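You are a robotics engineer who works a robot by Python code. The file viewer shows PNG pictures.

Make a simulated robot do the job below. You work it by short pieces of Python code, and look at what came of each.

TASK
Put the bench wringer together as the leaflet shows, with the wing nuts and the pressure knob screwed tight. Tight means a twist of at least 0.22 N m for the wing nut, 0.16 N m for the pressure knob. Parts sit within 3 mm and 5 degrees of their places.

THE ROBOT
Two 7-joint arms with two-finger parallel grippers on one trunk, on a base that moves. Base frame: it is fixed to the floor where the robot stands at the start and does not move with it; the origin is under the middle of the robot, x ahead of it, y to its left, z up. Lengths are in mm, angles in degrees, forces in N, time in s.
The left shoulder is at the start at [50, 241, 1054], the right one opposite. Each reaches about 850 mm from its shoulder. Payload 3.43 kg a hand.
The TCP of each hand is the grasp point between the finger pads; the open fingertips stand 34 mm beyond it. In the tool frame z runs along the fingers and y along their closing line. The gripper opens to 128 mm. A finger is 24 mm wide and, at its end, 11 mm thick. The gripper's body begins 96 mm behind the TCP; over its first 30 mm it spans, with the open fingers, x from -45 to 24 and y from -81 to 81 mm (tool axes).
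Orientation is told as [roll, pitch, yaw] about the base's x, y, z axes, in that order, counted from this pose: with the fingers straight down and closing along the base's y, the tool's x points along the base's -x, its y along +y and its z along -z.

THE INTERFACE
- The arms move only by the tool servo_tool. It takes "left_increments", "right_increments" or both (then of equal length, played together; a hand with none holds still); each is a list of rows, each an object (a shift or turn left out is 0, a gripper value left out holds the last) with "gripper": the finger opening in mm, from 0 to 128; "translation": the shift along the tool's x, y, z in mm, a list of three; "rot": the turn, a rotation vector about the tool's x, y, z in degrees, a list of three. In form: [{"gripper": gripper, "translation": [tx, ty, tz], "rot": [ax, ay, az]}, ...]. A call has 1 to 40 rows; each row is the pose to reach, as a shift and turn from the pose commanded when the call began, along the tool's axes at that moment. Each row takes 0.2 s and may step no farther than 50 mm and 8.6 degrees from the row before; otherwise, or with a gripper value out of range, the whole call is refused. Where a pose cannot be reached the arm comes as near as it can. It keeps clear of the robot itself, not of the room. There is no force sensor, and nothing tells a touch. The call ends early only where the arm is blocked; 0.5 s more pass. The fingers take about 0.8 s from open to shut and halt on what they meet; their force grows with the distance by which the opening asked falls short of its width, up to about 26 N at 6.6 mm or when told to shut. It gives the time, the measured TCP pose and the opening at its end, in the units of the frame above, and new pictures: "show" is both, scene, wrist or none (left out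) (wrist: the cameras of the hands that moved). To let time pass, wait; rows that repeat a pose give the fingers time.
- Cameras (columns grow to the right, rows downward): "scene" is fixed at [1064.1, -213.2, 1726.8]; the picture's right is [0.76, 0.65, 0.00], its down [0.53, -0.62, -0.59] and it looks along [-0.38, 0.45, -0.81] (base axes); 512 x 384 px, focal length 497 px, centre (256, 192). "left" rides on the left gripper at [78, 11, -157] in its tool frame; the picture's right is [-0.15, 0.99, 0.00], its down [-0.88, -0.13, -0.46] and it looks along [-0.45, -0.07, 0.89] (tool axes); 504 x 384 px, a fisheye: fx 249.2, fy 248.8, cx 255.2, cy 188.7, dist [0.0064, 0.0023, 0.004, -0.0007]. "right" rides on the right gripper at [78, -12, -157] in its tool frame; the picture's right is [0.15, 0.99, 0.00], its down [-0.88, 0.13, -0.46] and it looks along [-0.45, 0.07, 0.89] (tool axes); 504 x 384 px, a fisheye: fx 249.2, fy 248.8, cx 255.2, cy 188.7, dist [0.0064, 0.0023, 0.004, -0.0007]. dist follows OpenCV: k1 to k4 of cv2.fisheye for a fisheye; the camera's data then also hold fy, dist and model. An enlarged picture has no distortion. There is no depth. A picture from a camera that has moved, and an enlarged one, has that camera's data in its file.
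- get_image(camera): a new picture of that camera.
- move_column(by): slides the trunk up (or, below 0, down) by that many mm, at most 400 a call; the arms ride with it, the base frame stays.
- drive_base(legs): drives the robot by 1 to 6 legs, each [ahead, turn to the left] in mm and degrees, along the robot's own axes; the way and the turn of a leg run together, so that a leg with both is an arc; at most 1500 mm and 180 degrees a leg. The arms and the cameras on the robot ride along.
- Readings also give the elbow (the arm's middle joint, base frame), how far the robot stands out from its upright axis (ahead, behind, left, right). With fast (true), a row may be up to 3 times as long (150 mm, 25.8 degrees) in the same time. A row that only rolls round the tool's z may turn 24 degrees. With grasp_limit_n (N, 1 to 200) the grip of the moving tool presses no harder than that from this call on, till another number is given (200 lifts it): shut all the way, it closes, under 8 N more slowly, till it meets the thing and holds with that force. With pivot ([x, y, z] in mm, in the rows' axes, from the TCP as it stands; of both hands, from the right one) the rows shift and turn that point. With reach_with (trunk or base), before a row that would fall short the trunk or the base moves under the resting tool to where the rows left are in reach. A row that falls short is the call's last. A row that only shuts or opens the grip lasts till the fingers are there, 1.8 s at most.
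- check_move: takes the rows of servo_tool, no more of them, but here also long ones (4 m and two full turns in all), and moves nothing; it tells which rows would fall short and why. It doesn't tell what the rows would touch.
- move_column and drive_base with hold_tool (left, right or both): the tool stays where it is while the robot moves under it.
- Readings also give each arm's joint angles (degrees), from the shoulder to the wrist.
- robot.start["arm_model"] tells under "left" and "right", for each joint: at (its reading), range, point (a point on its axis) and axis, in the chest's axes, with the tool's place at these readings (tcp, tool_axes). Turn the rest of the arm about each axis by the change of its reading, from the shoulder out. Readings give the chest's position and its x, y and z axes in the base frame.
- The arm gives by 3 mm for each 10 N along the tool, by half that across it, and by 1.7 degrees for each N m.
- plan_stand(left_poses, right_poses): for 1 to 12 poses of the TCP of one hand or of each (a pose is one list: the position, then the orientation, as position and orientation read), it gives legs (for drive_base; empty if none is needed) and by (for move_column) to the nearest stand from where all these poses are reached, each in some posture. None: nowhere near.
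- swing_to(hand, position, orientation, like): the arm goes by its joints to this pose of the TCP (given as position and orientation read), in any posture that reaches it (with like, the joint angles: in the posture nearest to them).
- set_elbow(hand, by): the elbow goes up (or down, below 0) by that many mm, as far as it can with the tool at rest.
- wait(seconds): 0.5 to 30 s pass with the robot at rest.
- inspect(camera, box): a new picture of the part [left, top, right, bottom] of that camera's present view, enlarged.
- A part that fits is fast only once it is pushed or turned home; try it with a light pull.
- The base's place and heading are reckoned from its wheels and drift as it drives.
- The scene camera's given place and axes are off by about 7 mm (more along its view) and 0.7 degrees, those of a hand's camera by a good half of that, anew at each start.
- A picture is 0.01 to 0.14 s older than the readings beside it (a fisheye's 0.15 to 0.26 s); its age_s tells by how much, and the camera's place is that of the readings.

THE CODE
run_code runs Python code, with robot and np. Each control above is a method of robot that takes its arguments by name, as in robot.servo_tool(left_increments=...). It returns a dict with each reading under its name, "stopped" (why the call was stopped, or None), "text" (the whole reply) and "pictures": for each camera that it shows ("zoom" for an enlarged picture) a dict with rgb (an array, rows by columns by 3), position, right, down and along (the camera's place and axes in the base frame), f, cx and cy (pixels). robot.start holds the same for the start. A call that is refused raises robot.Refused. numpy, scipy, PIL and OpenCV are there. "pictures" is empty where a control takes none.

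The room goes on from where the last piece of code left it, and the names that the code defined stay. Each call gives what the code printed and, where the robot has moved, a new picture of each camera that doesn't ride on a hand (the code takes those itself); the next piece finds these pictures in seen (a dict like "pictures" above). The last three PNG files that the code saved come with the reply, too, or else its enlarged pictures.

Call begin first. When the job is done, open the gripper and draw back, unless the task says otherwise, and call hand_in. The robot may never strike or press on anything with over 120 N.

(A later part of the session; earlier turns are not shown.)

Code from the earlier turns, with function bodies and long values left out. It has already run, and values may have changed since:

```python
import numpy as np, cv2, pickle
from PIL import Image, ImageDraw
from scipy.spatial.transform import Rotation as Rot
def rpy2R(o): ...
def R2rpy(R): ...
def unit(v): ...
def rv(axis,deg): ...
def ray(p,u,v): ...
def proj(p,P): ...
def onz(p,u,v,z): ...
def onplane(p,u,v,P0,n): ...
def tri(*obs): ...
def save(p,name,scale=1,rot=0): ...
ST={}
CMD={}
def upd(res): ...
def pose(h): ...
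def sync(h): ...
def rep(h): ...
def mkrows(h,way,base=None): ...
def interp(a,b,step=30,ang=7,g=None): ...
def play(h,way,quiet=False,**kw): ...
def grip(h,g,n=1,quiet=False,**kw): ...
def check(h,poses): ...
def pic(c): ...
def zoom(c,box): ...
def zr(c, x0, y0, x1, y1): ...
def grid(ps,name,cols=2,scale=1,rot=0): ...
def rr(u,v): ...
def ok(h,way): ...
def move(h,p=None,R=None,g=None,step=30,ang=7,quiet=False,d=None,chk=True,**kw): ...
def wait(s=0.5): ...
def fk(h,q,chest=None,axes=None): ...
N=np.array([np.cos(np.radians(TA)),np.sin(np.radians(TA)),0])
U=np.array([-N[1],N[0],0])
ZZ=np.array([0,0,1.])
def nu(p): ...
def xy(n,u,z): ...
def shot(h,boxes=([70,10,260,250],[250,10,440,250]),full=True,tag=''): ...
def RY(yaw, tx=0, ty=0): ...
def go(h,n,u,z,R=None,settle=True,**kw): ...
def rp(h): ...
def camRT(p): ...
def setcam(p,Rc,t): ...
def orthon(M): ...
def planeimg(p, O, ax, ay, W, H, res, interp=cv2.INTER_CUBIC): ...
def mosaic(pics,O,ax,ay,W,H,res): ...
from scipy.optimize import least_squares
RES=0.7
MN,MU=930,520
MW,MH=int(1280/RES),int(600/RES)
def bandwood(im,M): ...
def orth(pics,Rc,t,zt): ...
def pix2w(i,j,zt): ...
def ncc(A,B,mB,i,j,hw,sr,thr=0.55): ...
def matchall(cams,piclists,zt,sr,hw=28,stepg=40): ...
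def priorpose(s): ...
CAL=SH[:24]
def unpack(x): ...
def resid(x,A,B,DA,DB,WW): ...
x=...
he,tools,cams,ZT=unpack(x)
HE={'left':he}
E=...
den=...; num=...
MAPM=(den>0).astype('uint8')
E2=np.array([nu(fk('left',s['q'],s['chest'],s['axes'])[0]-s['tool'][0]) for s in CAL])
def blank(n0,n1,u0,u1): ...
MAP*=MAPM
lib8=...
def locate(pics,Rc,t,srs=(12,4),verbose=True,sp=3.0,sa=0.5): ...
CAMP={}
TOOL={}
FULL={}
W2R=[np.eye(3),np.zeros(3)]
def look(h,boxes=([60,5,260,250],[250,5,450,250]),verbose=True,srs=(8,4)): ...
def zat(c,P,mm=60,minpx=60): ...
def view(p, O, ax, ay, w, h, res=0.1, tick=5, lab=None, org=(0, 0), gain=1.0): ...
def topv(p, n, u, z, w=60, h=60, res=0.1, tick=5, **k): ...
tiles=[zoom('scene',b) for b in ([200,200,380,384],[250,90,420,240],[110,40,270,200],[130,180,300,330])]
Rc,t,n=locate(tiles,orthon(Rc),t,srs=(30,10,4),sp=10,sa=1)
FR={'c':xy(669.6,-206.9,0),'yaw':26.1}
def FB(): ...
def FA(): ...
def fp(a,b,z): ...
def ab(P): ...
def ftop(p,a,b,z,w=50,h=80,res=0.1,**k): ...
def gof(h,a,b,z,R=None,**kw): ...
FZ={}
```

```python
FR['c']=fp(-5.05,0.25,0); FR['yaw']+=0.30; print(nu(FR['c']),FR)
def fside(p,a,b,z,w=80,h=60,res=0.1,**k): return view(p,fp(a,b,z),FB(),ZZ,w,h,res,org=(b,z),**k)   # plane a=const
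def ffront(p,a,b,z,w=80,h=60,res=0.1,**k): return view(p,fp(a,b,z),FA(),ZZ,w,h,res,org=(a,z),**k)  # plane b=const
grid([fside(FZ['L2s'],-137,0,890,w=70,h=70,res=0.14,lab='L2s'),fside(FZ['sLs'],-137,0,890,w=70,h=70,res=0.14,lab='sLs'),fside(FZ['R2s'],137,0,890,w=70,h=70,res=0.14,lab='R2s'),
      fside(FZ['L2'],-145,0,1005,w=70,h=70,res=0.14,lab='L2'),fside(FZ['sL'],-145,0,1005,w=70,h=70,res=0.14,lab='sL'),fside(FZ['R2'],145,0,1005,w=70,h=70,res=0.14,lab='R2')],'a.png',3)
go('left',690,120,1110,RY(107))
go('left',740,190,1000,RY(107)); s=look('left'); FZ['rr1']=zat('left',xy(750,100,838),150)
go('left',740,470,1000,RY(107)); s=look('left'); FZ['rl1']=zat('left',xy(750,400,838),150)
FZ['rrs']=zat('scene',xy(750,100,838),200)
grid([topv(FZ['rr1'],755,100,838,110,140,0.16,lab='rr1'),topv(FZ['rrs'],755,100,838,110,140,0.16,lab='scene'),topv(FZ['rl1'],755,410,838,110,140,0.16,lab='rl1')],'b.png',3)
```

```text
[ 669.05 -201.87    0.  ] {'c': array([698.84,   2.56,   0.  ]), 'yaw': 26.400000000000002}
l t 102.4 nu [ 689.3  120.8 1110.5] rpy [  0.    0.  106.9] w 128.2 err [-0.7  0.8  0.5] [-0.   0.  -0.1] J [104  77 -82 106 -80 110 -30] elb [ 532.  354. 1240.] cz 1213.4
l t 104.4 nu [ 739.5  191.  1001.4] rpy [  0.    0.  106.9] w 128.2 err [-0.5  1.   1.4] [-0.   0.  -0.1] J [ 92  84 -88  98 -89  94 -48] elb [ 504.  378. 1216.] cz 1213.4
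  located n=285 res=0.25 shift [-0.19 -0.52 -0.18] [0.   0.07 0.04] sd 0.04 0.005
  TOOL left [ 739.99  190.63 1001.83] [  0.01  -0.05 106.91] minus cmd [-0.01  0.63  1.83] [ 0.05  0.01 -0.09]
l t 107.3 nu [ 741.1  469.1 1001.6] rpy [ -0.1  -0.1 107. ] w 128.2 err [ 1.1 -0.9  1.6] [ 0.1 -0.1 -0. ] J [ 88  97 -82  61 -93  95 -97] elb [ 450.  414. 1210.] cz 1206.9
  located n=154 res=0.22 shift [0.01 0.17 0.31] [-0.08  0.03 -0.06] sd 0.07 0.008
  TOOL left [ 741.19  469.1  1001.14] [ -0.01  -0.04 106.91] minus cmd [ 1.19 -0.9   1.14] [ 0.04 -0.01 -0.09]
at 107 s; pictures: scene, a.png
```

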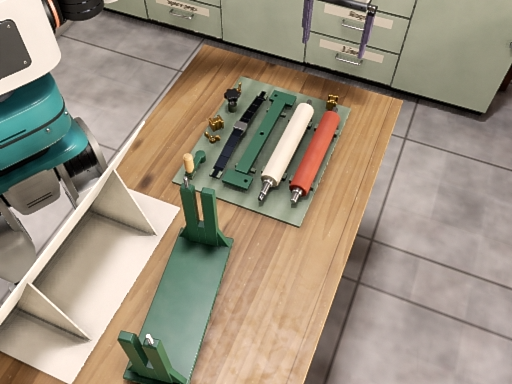

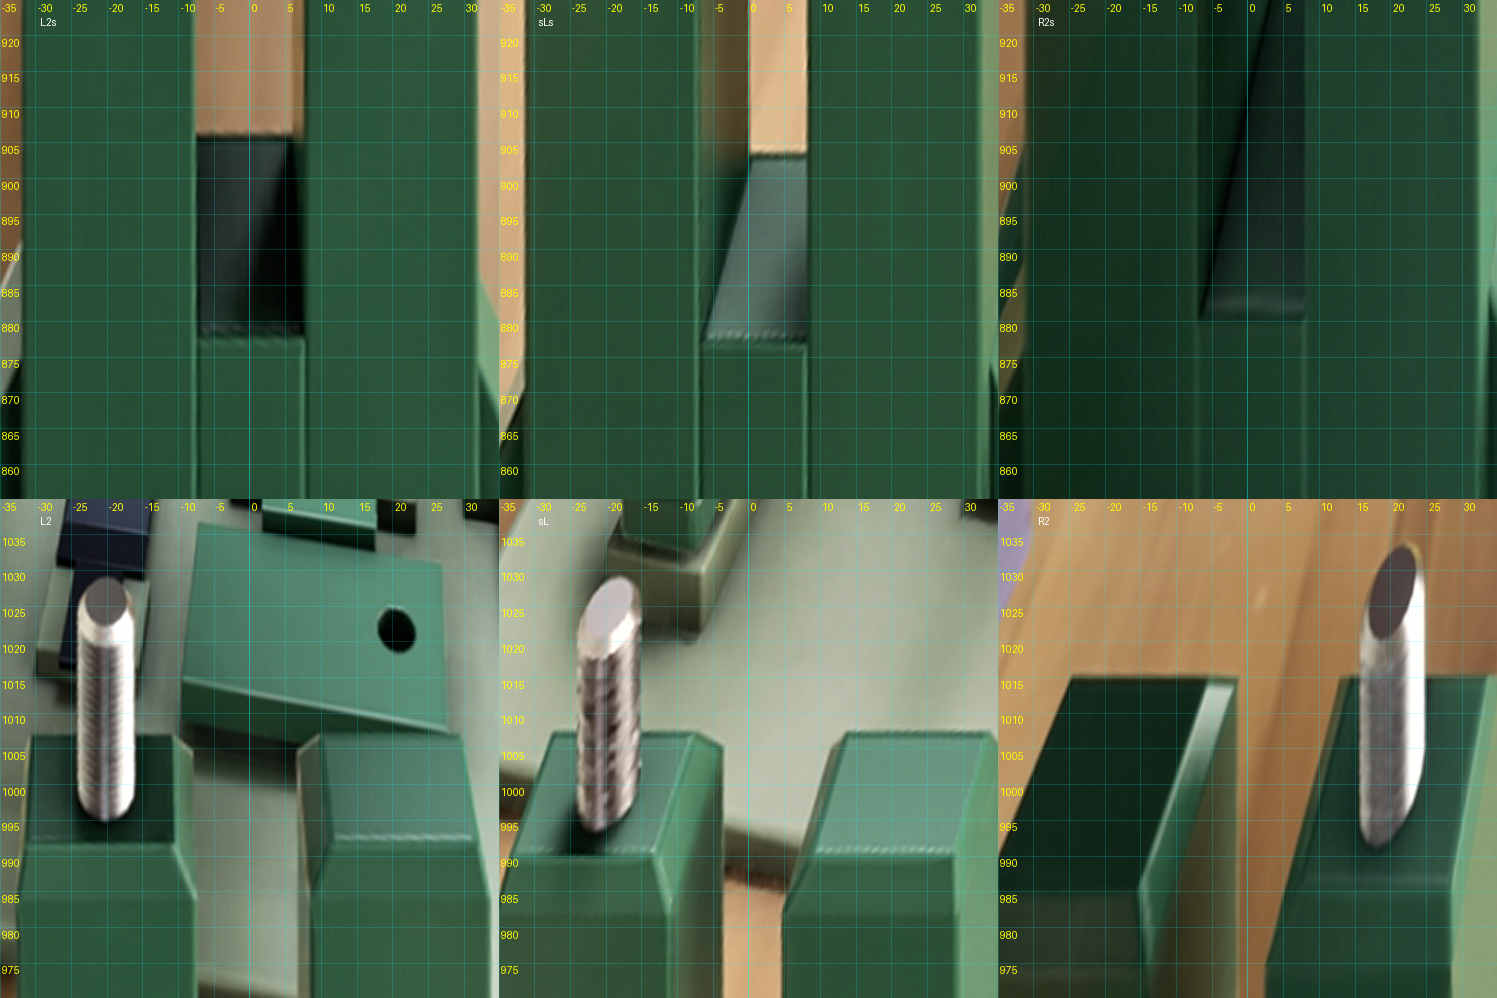

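View /workdir/runs/start0/b.png

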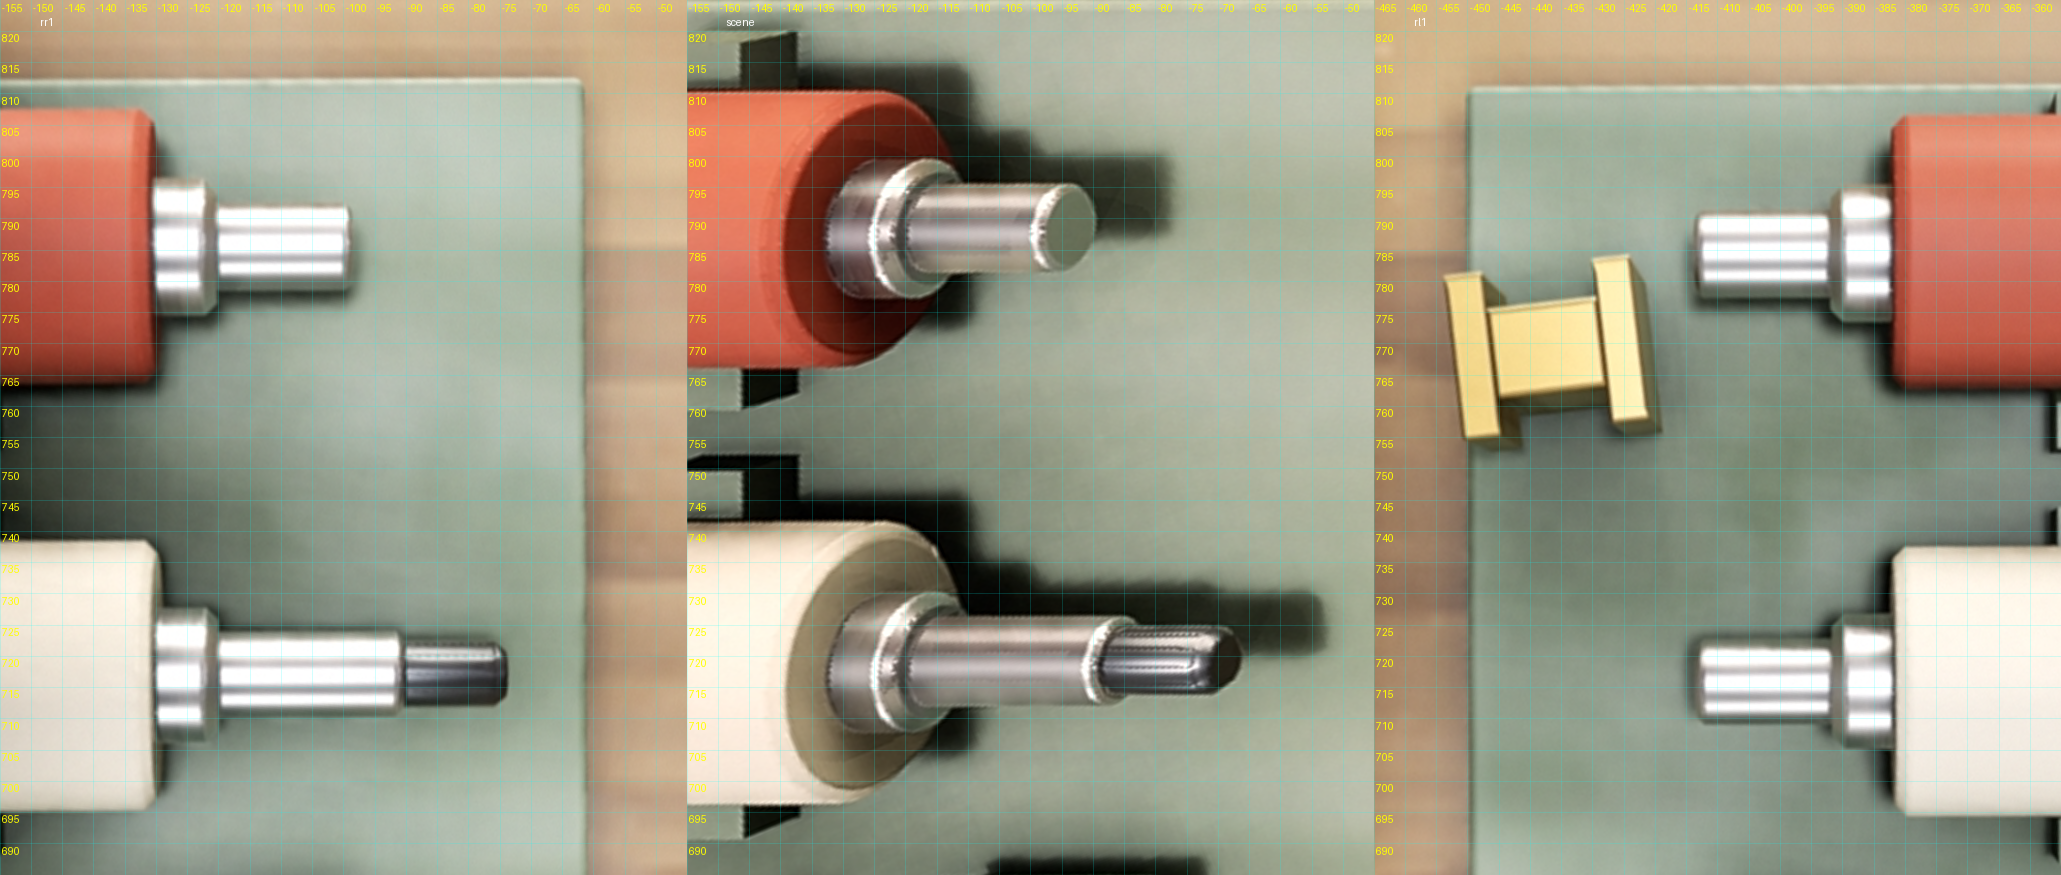

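```python
z=831
grid([topv(FZ['rr1'],755,100,z,100,130,0.16,lab='rr1'),topv(FZ['rrs'],755,100,z,100,130,0.16,lab='scene'),topv(FZ['rl1'],755,410,z,100,130,0.16,lab='rl1')],'b.png',3)
go('left',717,120,1000,RY(107))
go('left',717,90,930,RY(107)); s=look('left'); e1=zat('left',xy(717,82,831),50)
e2=zat('scene',xy(717,82,831),50)
grid([e1,e2],'a.png',2,1.8)
```

```text
l t 110.6 nu [ 716.9  118.4 1001.7] rpy [ -0.1   0.  107. ] w 128.2 err [-0.1 -1.6  1.7] [-0.  -0.1  0. ] J [ 82  77 -76 104 -90  96 -35] elb [ 531.  352. 1204.] cz 1211.0
l t 112.1 nu [718.1  89.4 930.4] rpy [ -0.1   0.  107. ] w 128.2 err [ 1.1 -0.6  0.4] [-0.  -0.1  0. ] J [ 75  73 -80 103 -95  87 -31] elb [ 549.  337. 1186.] cz 1211.0
  located n=223 res=0.23 shift [0.26 0.43 0.58] [ 0.05  0.02 -0.08] sd 0.05 0.008
  TOOL left [718.86  90.04 930.89] [ -0.01  -0.05 106.89] minus cmd [1.86 0.04 0.89] [ 0.05 -0.01 -0.11]
at 112 s; pictures: scene, b.png, a.png
```

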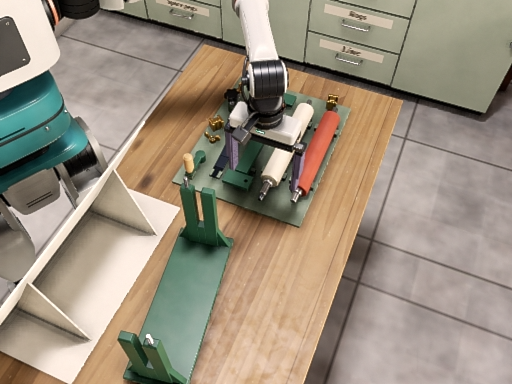

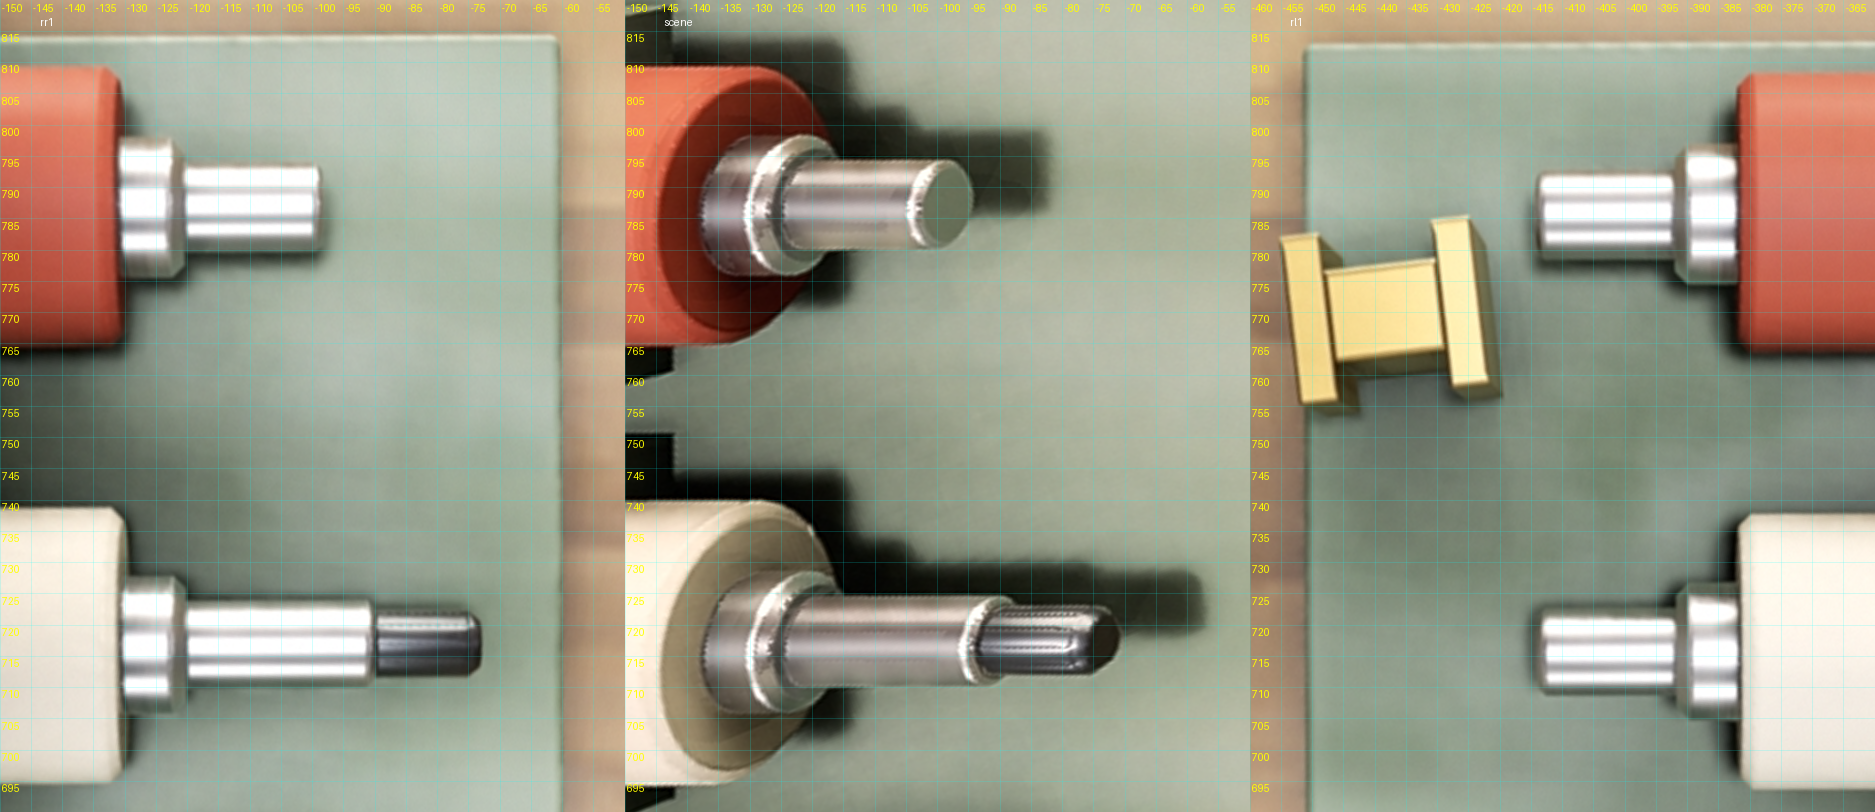

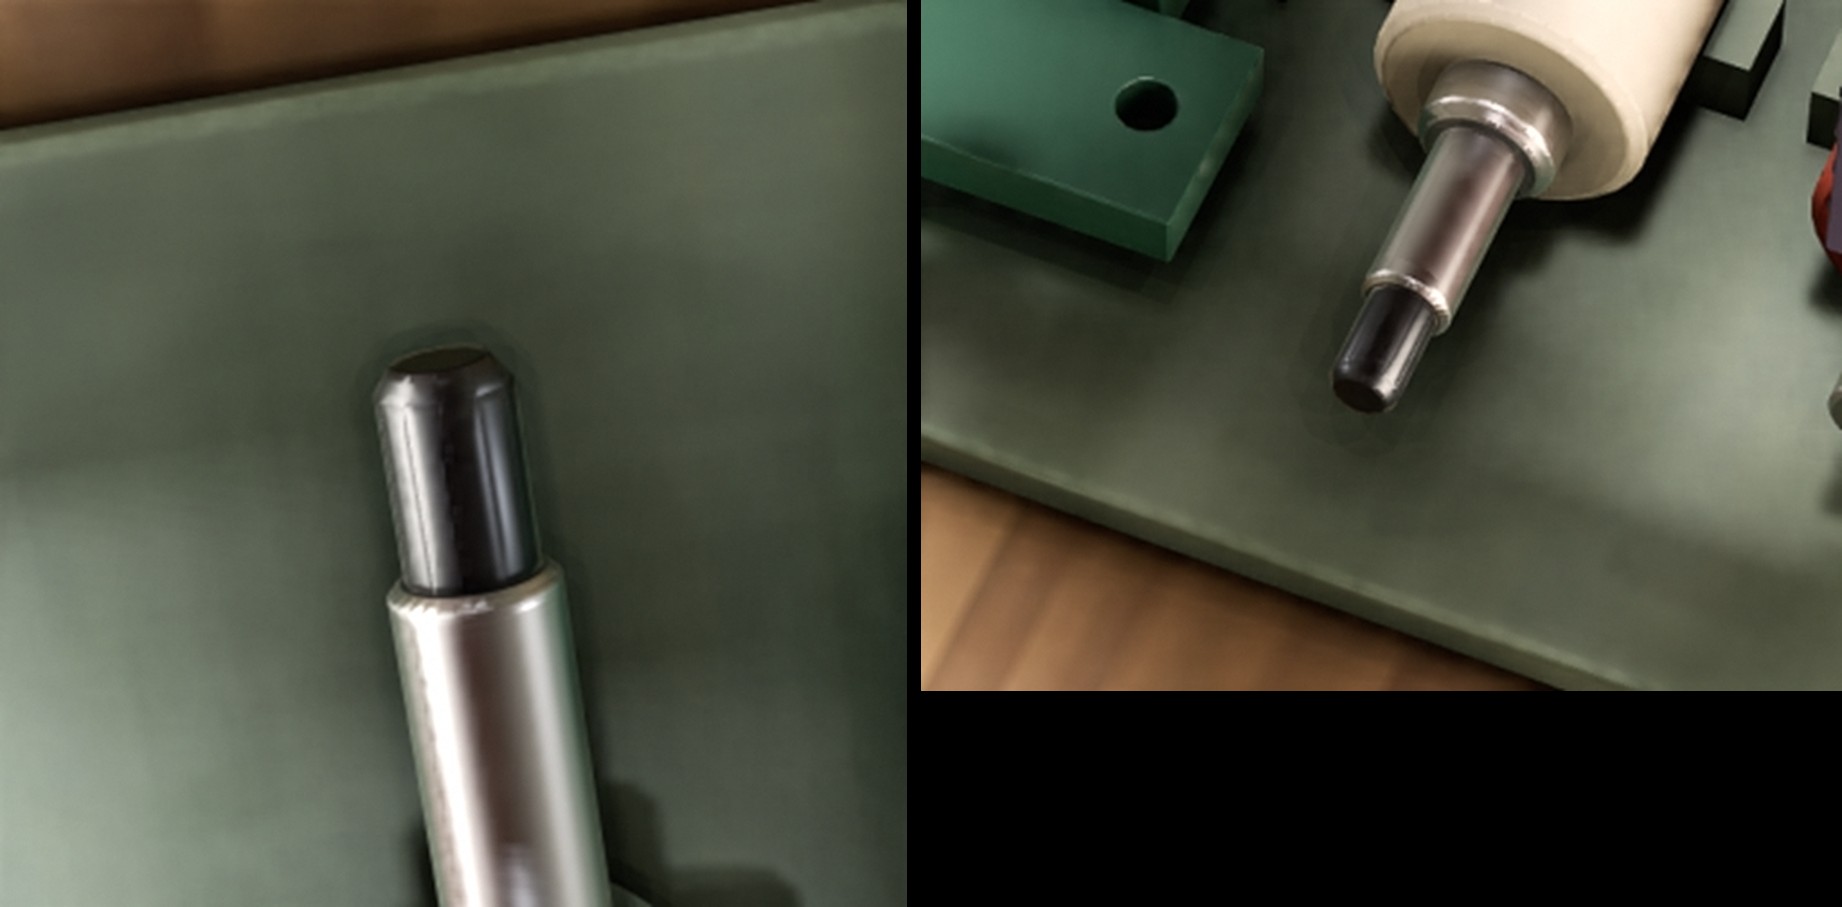

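```python
lib9=r'''
def fine(h,p,R,tol=0.3,atol=0.12,it=4,gain=1.0,verbose=False,zt=0.6):
    for k in range(it+1):
        s=look(h,verbose=verbose); pt,Rt=TOOL[h]
        e=p-pt; r=Rot.from_matrix(R@Rt.T).as_rotvec(degrees=True)
        print('  fine',k,'err nu',nu(-e),'rot',nu(-r))
        if (np.linalg.norm(e[:2])<tol and abs(e[2])<zt and np.abs(r).max()<atol) or k==it: break
        A=W2R[0].T
        move(h,CMD[h][0]+A@e*gain,Rot.from_rotvec(A@r*gain,degrees=True).as_matrix()@CMD[h][1],quiet=True,chk=False); wait(0.5)
    return s
def dmove(h,dn=0,du=0,dz=0,step=10,g=None,**kw):
    move(h,CMD[h][0]+W2R[0].T@xy(dn,du,dz),step=step,g=g,quiet=True,**kw); wait(0.5); rp(h)
'''
open('lib9.py','w').write(lib9); exec(lib9)
Rw=RY(107.24)
go('left',716.4,255.5,900,Rw,g=57)
s=fine('left',xy(716.4,255.5,900),Rw)
save(s['full'],'l.png',2,180)
save(zat('scene',xy(716,256,860),200),'a.png',2)
```

```text
l t 114.2 nu [716.6 257.1 898.3] rpy [ -0.1   0.1 107.4] w 56.8 err [ 0.2  1.6 -1.7] [-0.1 -0.1  0.2] J [ 66  93 -82  98 -91  75 -56] elb [ 466.  402. 1214.] cz 1211.0
  fine 0 err nu [ 0.92  1.59 -0.95] rot [-0.11  0.06  0.15]
  fine 1 err nu [ 0.52 -0.16  0.2 ] rot [-0.1   0.03  0.12]
  fine 2 err nu [0.5  0.01 0.17] rot [-0.1   0.04 -0.37]
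  fine 3 err nu [-1.02 -1.57  0.75] rot [ 0.41 -0.18  0.01]
  fine 4 err nu [-0.02  0.74 -0.34] rot [-0.26  0.11  0.01]
at 118 s; pictures: scene, l.png, a.png
```

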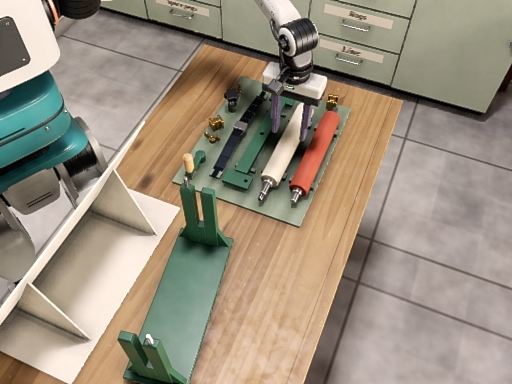

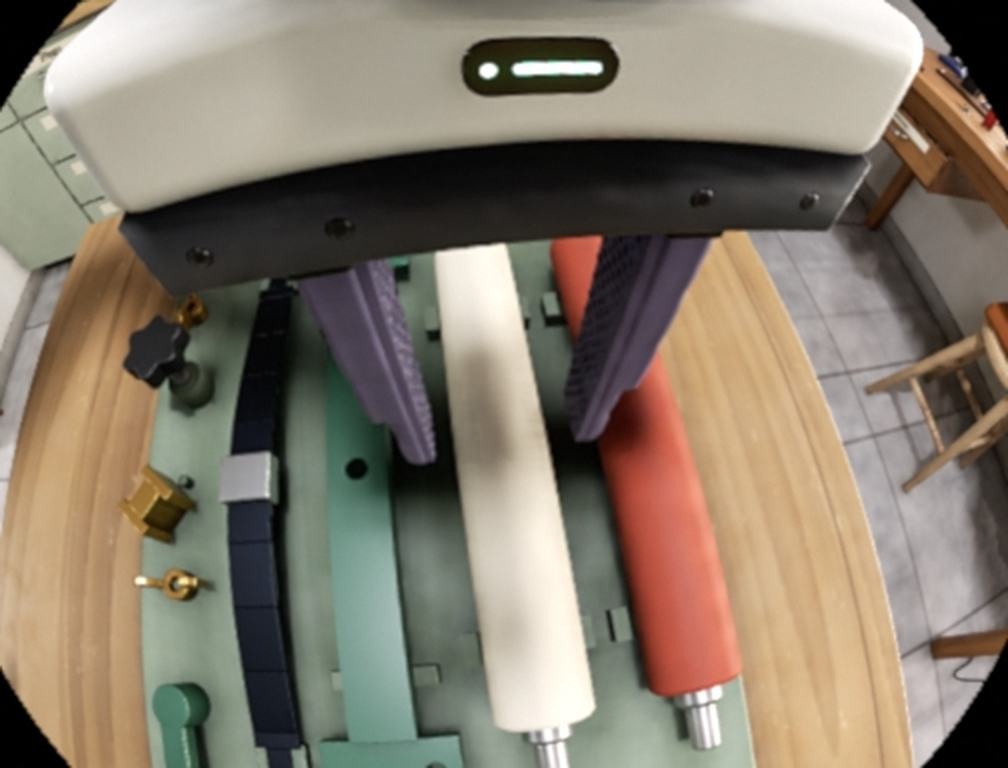

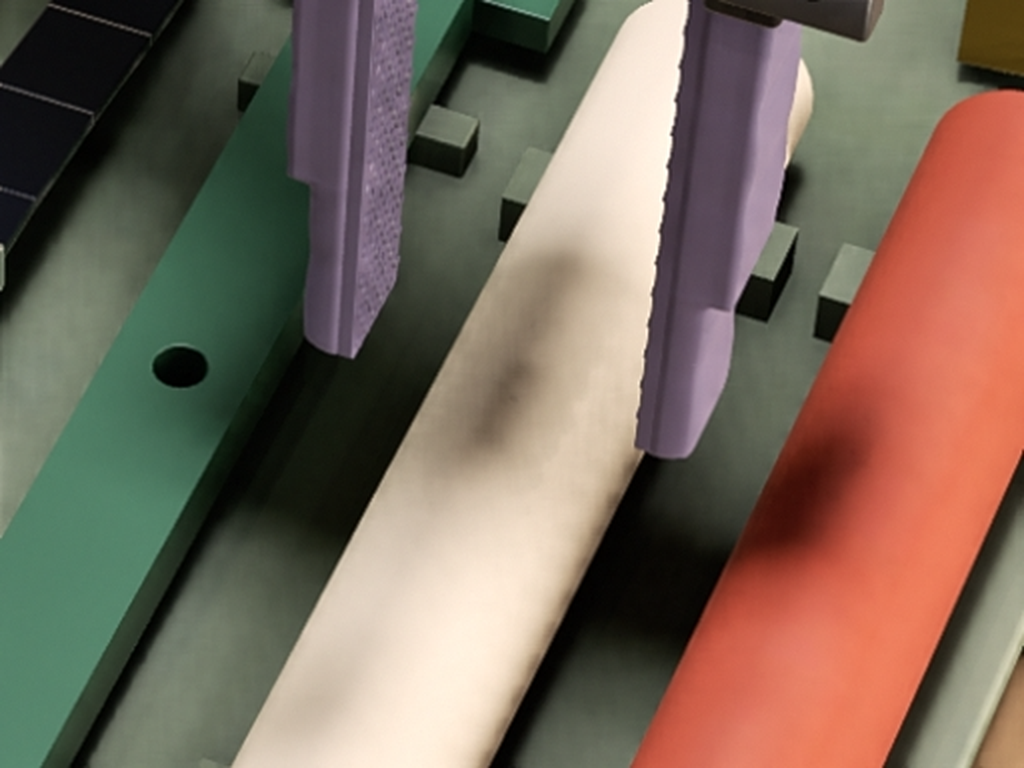

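```python
lib10=r'''
def draw(p,segs=(),pts=(),scale=2,col=(0,255,0),gain=1.0):
    a=p['rgb'].astype('uint8')
    if gain!=1: a=(255*(a/255.)**(1/gain)).astype('uint8')
    im=Image.fromarray(a); im=im.resize((int(im.width*scale),int(im.height*scale)),Image.LANCZOS); d=ImageDraw.Draw(im)
    for sg in segs:
        c=col
        if isinstance(sg,tuple): sg,c=sg
        uv=(proj(p,sg)+0.5)*scale-0.5; d.line([tuple(x) for x in uv],fill=c,width=1)
    for P in pts:
        x,y=(proj(p,P)[0]+0.5)*scale-0.5; d.line([(x-6,y),(x+6,y)],fill=(255,0,0)); d.line([(x,y-6),(x,y+6)],fill=(255,0,0))
    return np.array(im)
def circ(c,ax,r,n=40):
    ax=unit(ax); e1=unit(np.cross(ax,[0.3,0.5,0.81])); e2=np.cross(ax,e1); t=np.linspace(0,2*np.pi,n+1)
    return np.array(c)+r*(np.outer(np.cos(t),e1)+np.outer(np.sin(t),e2))
def tw(h,v): p,R=TOOL[h]; return p+np.array(v,float)@R.T
def wt(h,P): p,R=TOOL[h]; return (np.array(P,float)-p)@R
def pads(h,w=None):
    w=ST[h+'_gripper_width'] if w is None else w
    return [tw(h,[[-12,s*w/2,-20],[-12,s*w/2,34],[12,s*w/2,34],[12,s*w/2,-20]]) for s in(1,-1)]
'''
open('lib10.py','w').write(lib10); exec(lib10)
a=zat('left',tw('left',[0,0,20]),110); b=zat('scene',tw('left',[0,0,20]),130)
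grid([draw(a,pads('left'),scale=1.8),draw(b,pads('left'),scale=1.8)],'a.png')
```

```text
at 118 s; pictures: a.png
```

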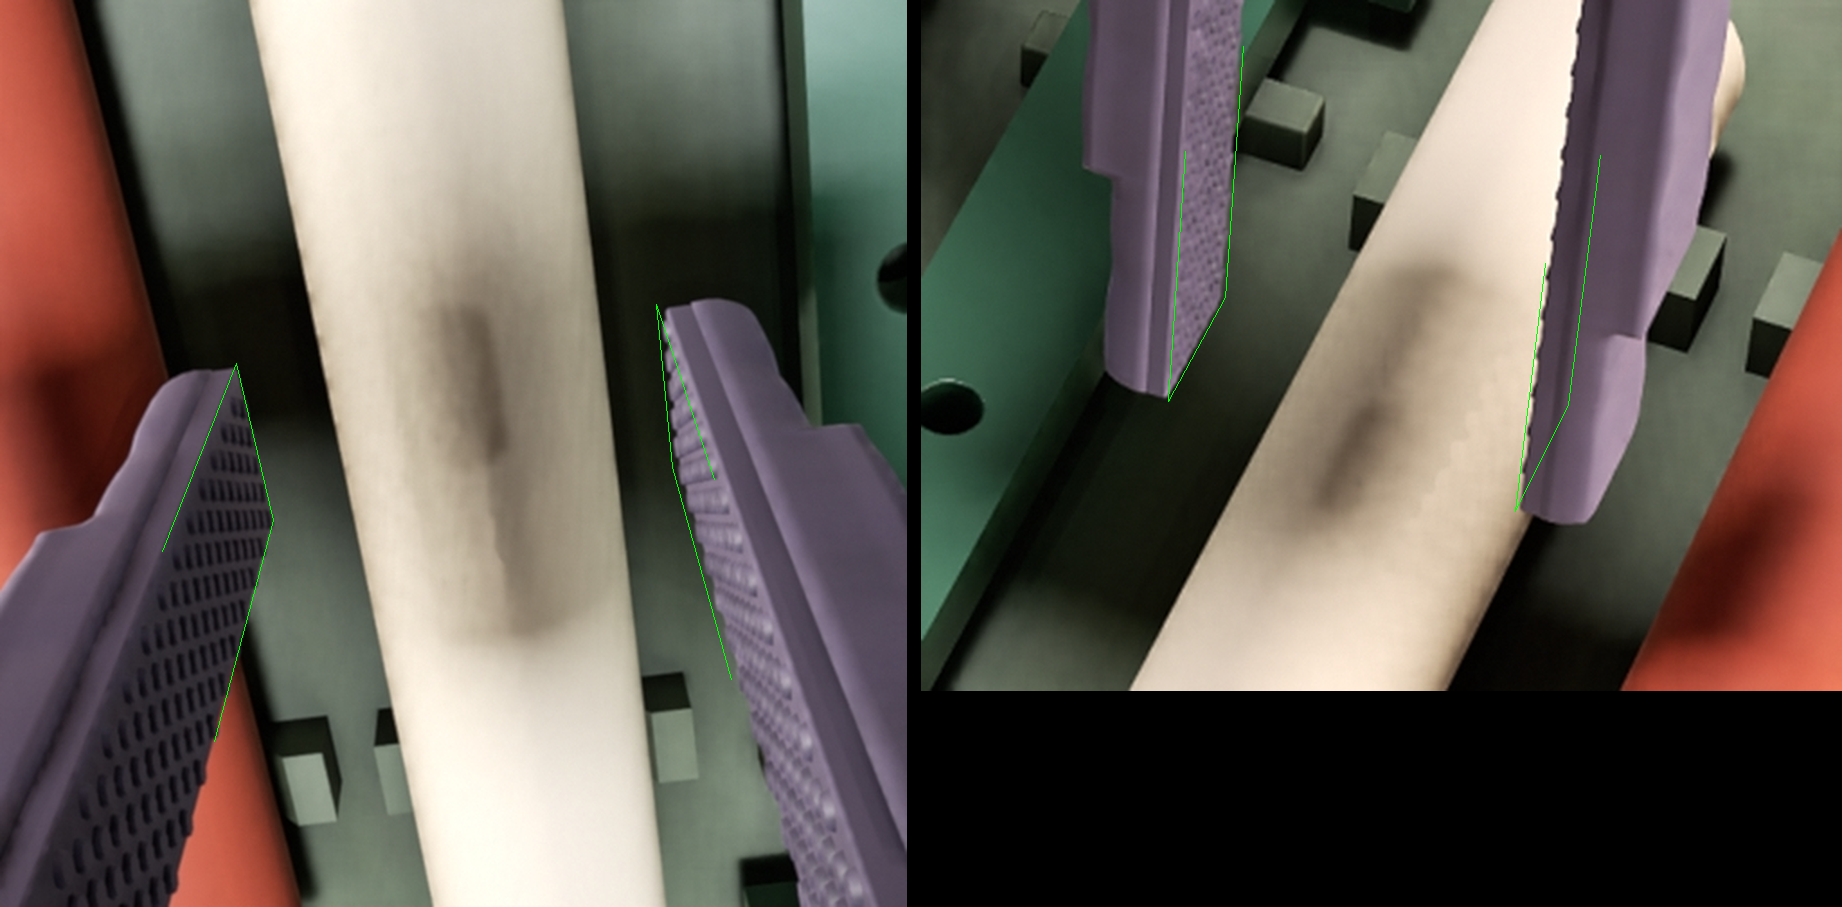

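```python
go('left',716.4,255.5,846,Rw,step=15)
s=look('left'); T0=TOOL['left']
grip('left',0); wait(0.5); s=look('left'); T1=TOOL['left']
# roller pose in the tool frame (before closing, the roller lay at its surveyed place)
ROL=dict(c=wt('left',xy(716.4,256.2,831.5)),ax=TOOL['left'][1].T@-unit(xy(-0.0044,1,0)))
print(ROL)
dmove('left',dz=30,step=8); s=look('left')
def rollersegs(c,ax,long=True):
    sg=[circ(c+ax*a,ax,r) for a,r in [(-158,7),(-136,7),(-134,11),(-126,11),(-123,22),(123,22),(126,11),(134,11),(136,7)]]
    sg+= [circ(c+ax*165.5,ax,7),circ(c+ax*181,ax,5)] if long else [circ(c+ax*158,ax,7)]
    return sg
def heldroller(long=True): 
    c=tw('left',ROL['c']); ax=TOOL['left'][1]@ROL['ax']; return c,ax,rollersegs(c,ax,long)
c,ax,sg=heldroller()
grid([draw(zat('scene',c+ax*150,100),sg,scale=1.8),draw(zat('scene',c-ax*140,100),sg,scale=1.8)],'a.png')
```

```text
l t 119.9 nu [718.2 256.9 846.5] rpy [  0.    0.3 107.1] w 56.8 err [1.8 1.4 0.5] [-0.3 -0.  -0.1] J [ 61  90 -85  95 -92  66 -56] elb [ 475.  399. 1202.] cz 1211.0
  located n=56 res=0.23 shift [-0.24 -0.12  0.35] [-0.05  0.07  0.06] sd 0.12 0.018
  TOOL left [717.67 256.5  846.64] [  0.08   0.29 107.23] minus cmd [1.27 1.   0.64] [-0.29  0.08 -0.01]
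left t 121.2 pos [610.  455.8 846.6] rpy [ -0.1   0.3 107.1] w 43.6 err [-0.4  2.   0.6] [-0.3 -0.2 -0.1] J [61.2, 89.9, -84.9, 94.9, -92.0, 66.3, -55.6] chest z 1211.0 
  located n=55 res=0.21 shift [ 0.35 -0.    0.54] [-0.07  0.05  0.02] sd 0.11 0.016
  TOOL left [716.85 256.47 846.78] [  0.02   0.28 107.24] minus cmd [0.45 0.97 0.78] [-0.28  0.02  0.  ]
{'c': array([ 0.19,  0.45, 15.28]), 'ax': array([ 1., -0.,  0.])}
l t 123.4 nu [716.1 255.6 875.6] rpy [ -0.3   0.  107.3] w 43.6 err [-0.3  0.1 -0.4] [ 0.  -0.3  0.1] J [ 63  92 -82  97 -92  71 -55] elb [ 470.  398. 1209.] cz 1211.2
  located n=98 res=0.24 shift [0.92 0.02 0.91] [ 0.03  0.08 -0.01] sd 0.08 0.01
  TOOL left [717.33 255.91 876.04] [ -0.14   0.04 107.26] minus cmd [0.93 0.41 0.04] [-0.04 -0.14  0.02]
at 123 s; pictures: scene, a.png
```

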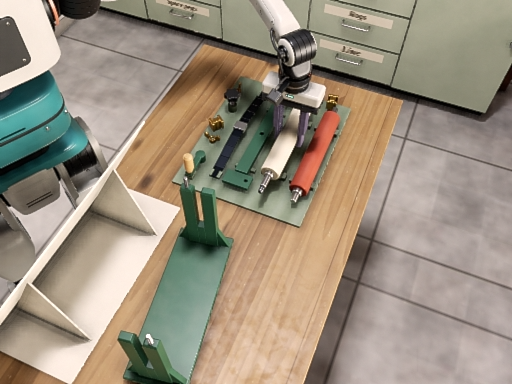

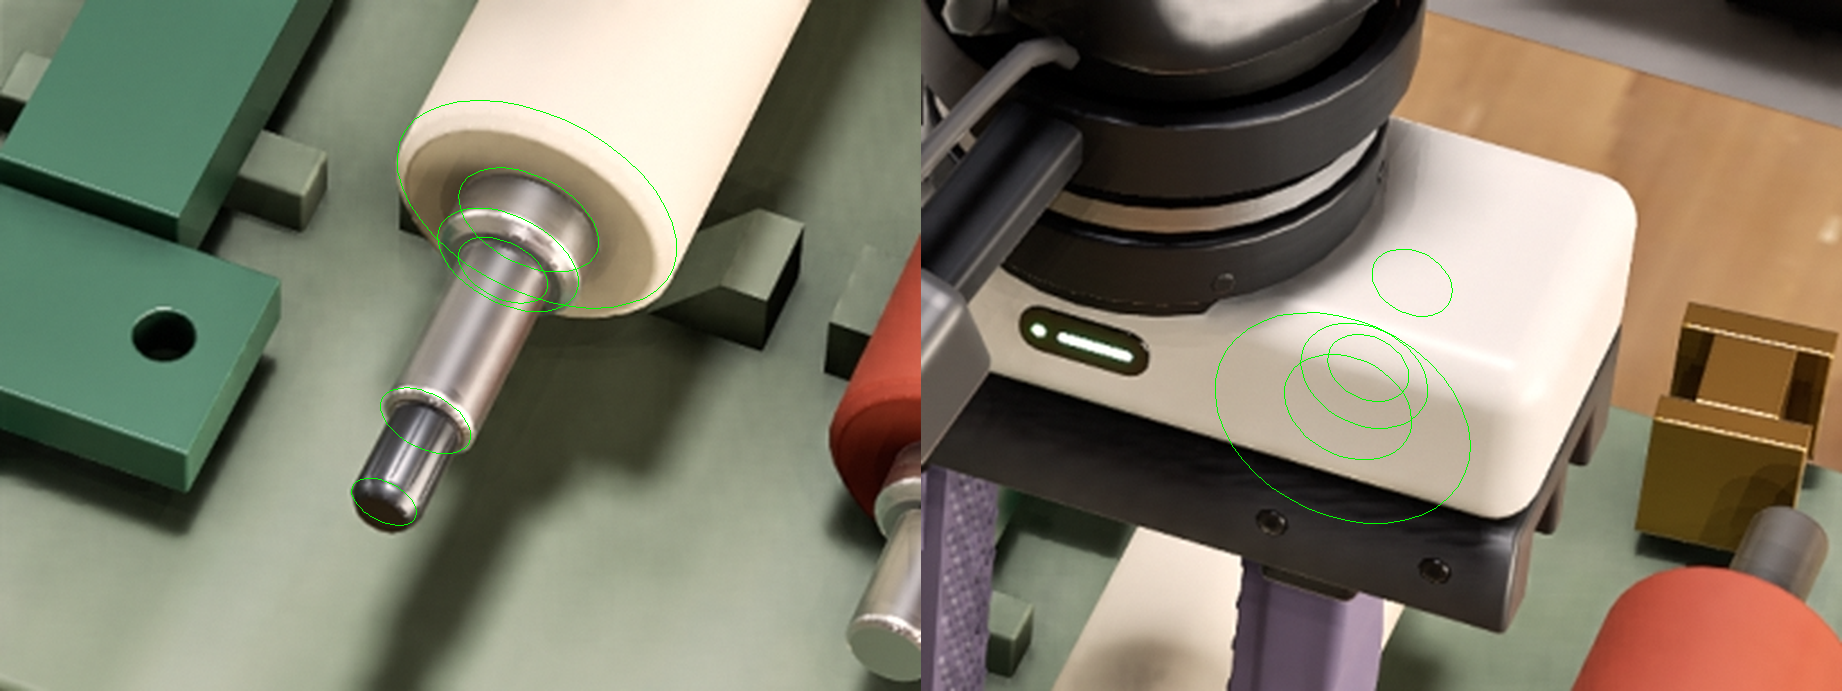

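```python
ROL['c'][1]=0.1
go('left',716.4,255.5,1085,Rw,step=20)
Rf=RY(90+FR['yaw'])
go('left',690,30,1085,Rf,step=25)
gof('left',0,0,1085,Rf,step=25)
gof('left',-0.2,0,1040,Rf,step=10)
s=look('left')
c,ax,sg=heldroller(); print(ab(c),ab(c+ax*145),ab(c-ax*145))
def postsegs():
    sg=[]
    for a in(-145,145):
        for sb in(1,-1):
            sg.append((np.array([fp(a+da,sb*b,1000) for da,b in[(-5.5,10.5),(5.5,10.5),(5.5,30.7),(-5.5,30.7),(-5.5,10.5)]]),(255,255,0)))
    return sg
sg+=postsegs()
grid([draw(zat('scene',c+ax*150,100),sg,scale=1.8),draw(zat('scene',c-ax*140,100),sg,scale=1.8),draw(zat('left',c+ax*145,80),sg,scale=1.4),draw(s['cf'],sg,scale=1.8)],'a.png')
```

```text
l t 126.5 nu [ 715.2  256.7 1084.3] rpy [ -0.2   0.  107.3] w 43.6 err [-1.2  1.2 -0.7] [ 0.  -0.2  0.1] J [ 77  92 -57  97 -87 109 -55] elb [ 472.  403. 1220.] cz 1211.2
l t 129.5 nu [ 691.    31.1 1086.6] rpy [  0.2   0.1 116.2] w 43.6 err [1.  1.1 1.6] [-0.1  0.2 -0.2] J [ 88  63 -68 104 -86 110 -10] elb [ 582.  291. 1218.] cz 1216.1
l t 133.2 nu [ 669.3 -201.9 1084.5] rpy [  0.2   0.1 116.2] w 43.6 err [ 0.3 -0.  -0.5] [-0.1  0.2 -0.2] J [ 99  24 -83  78 -84 102   3] elb [ 619.   87. 1259.] cz 1212.1
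l t 135.2 nu [ 668.9 -201.5 1039.4] rpy [  0.2   0.1 116.2] w 43.6 err [-0.1  0.2 -0.6] [-0.1  0.2 -0.2] J [ 94  25 -85  80 -87  97   4] elb [ 620.   94. 1234.] cz 1212.1
  located n=206 res=0.19 shift [-0.39 -0.43  0.37] [ 0.02 -0.11  0.07] sd 0.09 0.013
  TOOL left [ 668.88 -201.62 1040.07] [  0.03   0.03 116.28] minus cmd [-0.13  0.05  0.07] [-0.03  0.02 -0.12]
[  -0.07   -0.23 1024.79] [ 144.92   -0.51 1024.14] [-145.07    0.04 1025.44]
at 135 s; pictures: scene, a.png
```

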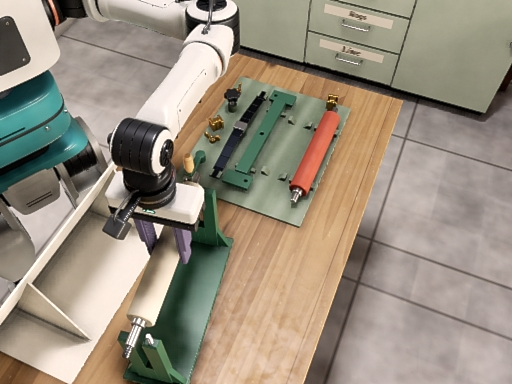

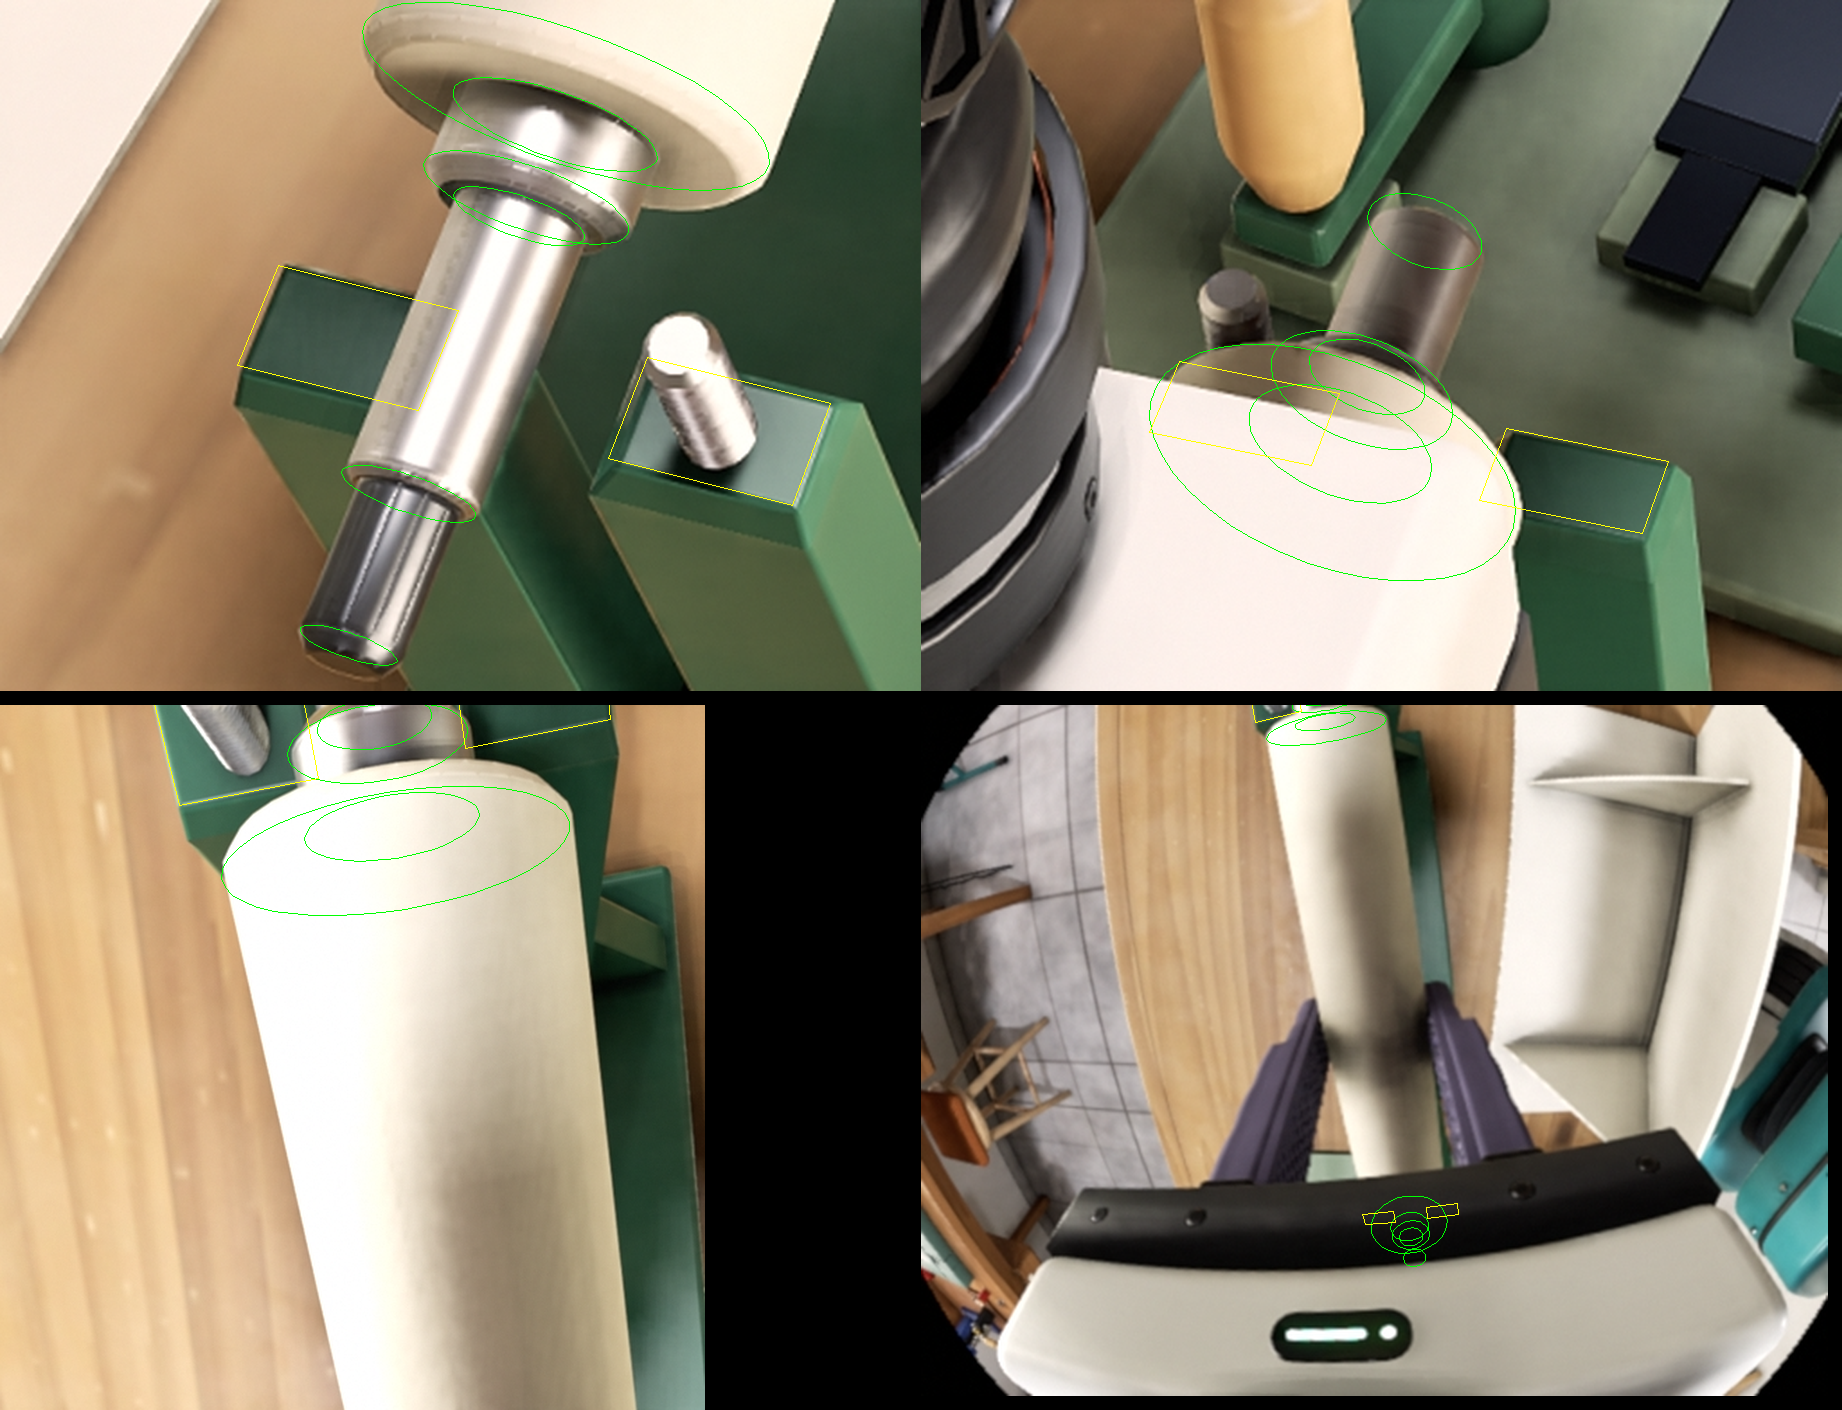

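```python
ROL['c'][0]+=0.7
gof('left',-0.8,0.1,1015,Rf,step=5)
gof('left',-0.8,0.1,990,Rf,step=4)
s=look('left')
c,ax,sg=heldroller(); print(ab(c),ab(c+ax*145),ab(c-ax*145)); sg+=postsegs()
grid([draw(zat('scene',c+ax*150,100),sg,scale=1.8),draw(zat('left',c+ax*145,80),sg,scale=1.4)],'a.png')
```

```text
l t 137.3 nu [ 669.2 -201.8 1014.5] rpy [  0.2   0.1 116.2] w 43.6 err [ 0.1 -0.7 -0.5] [-0.1  0.2 -0.2] J [ 92  25 -86  81 -89  95   4] elb [ 621.   94. 1222.] cz 1212.1
l t 139.5 nu [ 668.2 -201.8  989.4] rpy [  0.2   0.  116.3] w 43.6 err [-0.8 -0.7 -0.6] [-0.   0.2 -0.1] J [ 90  26 -87  82 -90  93   4] elb [ 623.   95. 1216.] cz 1212.1
  located n=188 res=0.20 shift [ 0.04  0.73 -0.22] [ 0.01 -0.12  0.02] sd 0.11 0.016
  TOOL left [ 669.03 -200.81  989.57] [  0.04   0.02 116.32] minus cmd [ 0.01  0.26 -0.43] [-0.02  0.03 -0.08]
[ -0.16   0.05 974.3 ] [144.84  -0.13 973.62] [-145.16    0.22  974.97]
at 140 s; pictures: scene, a.png
```

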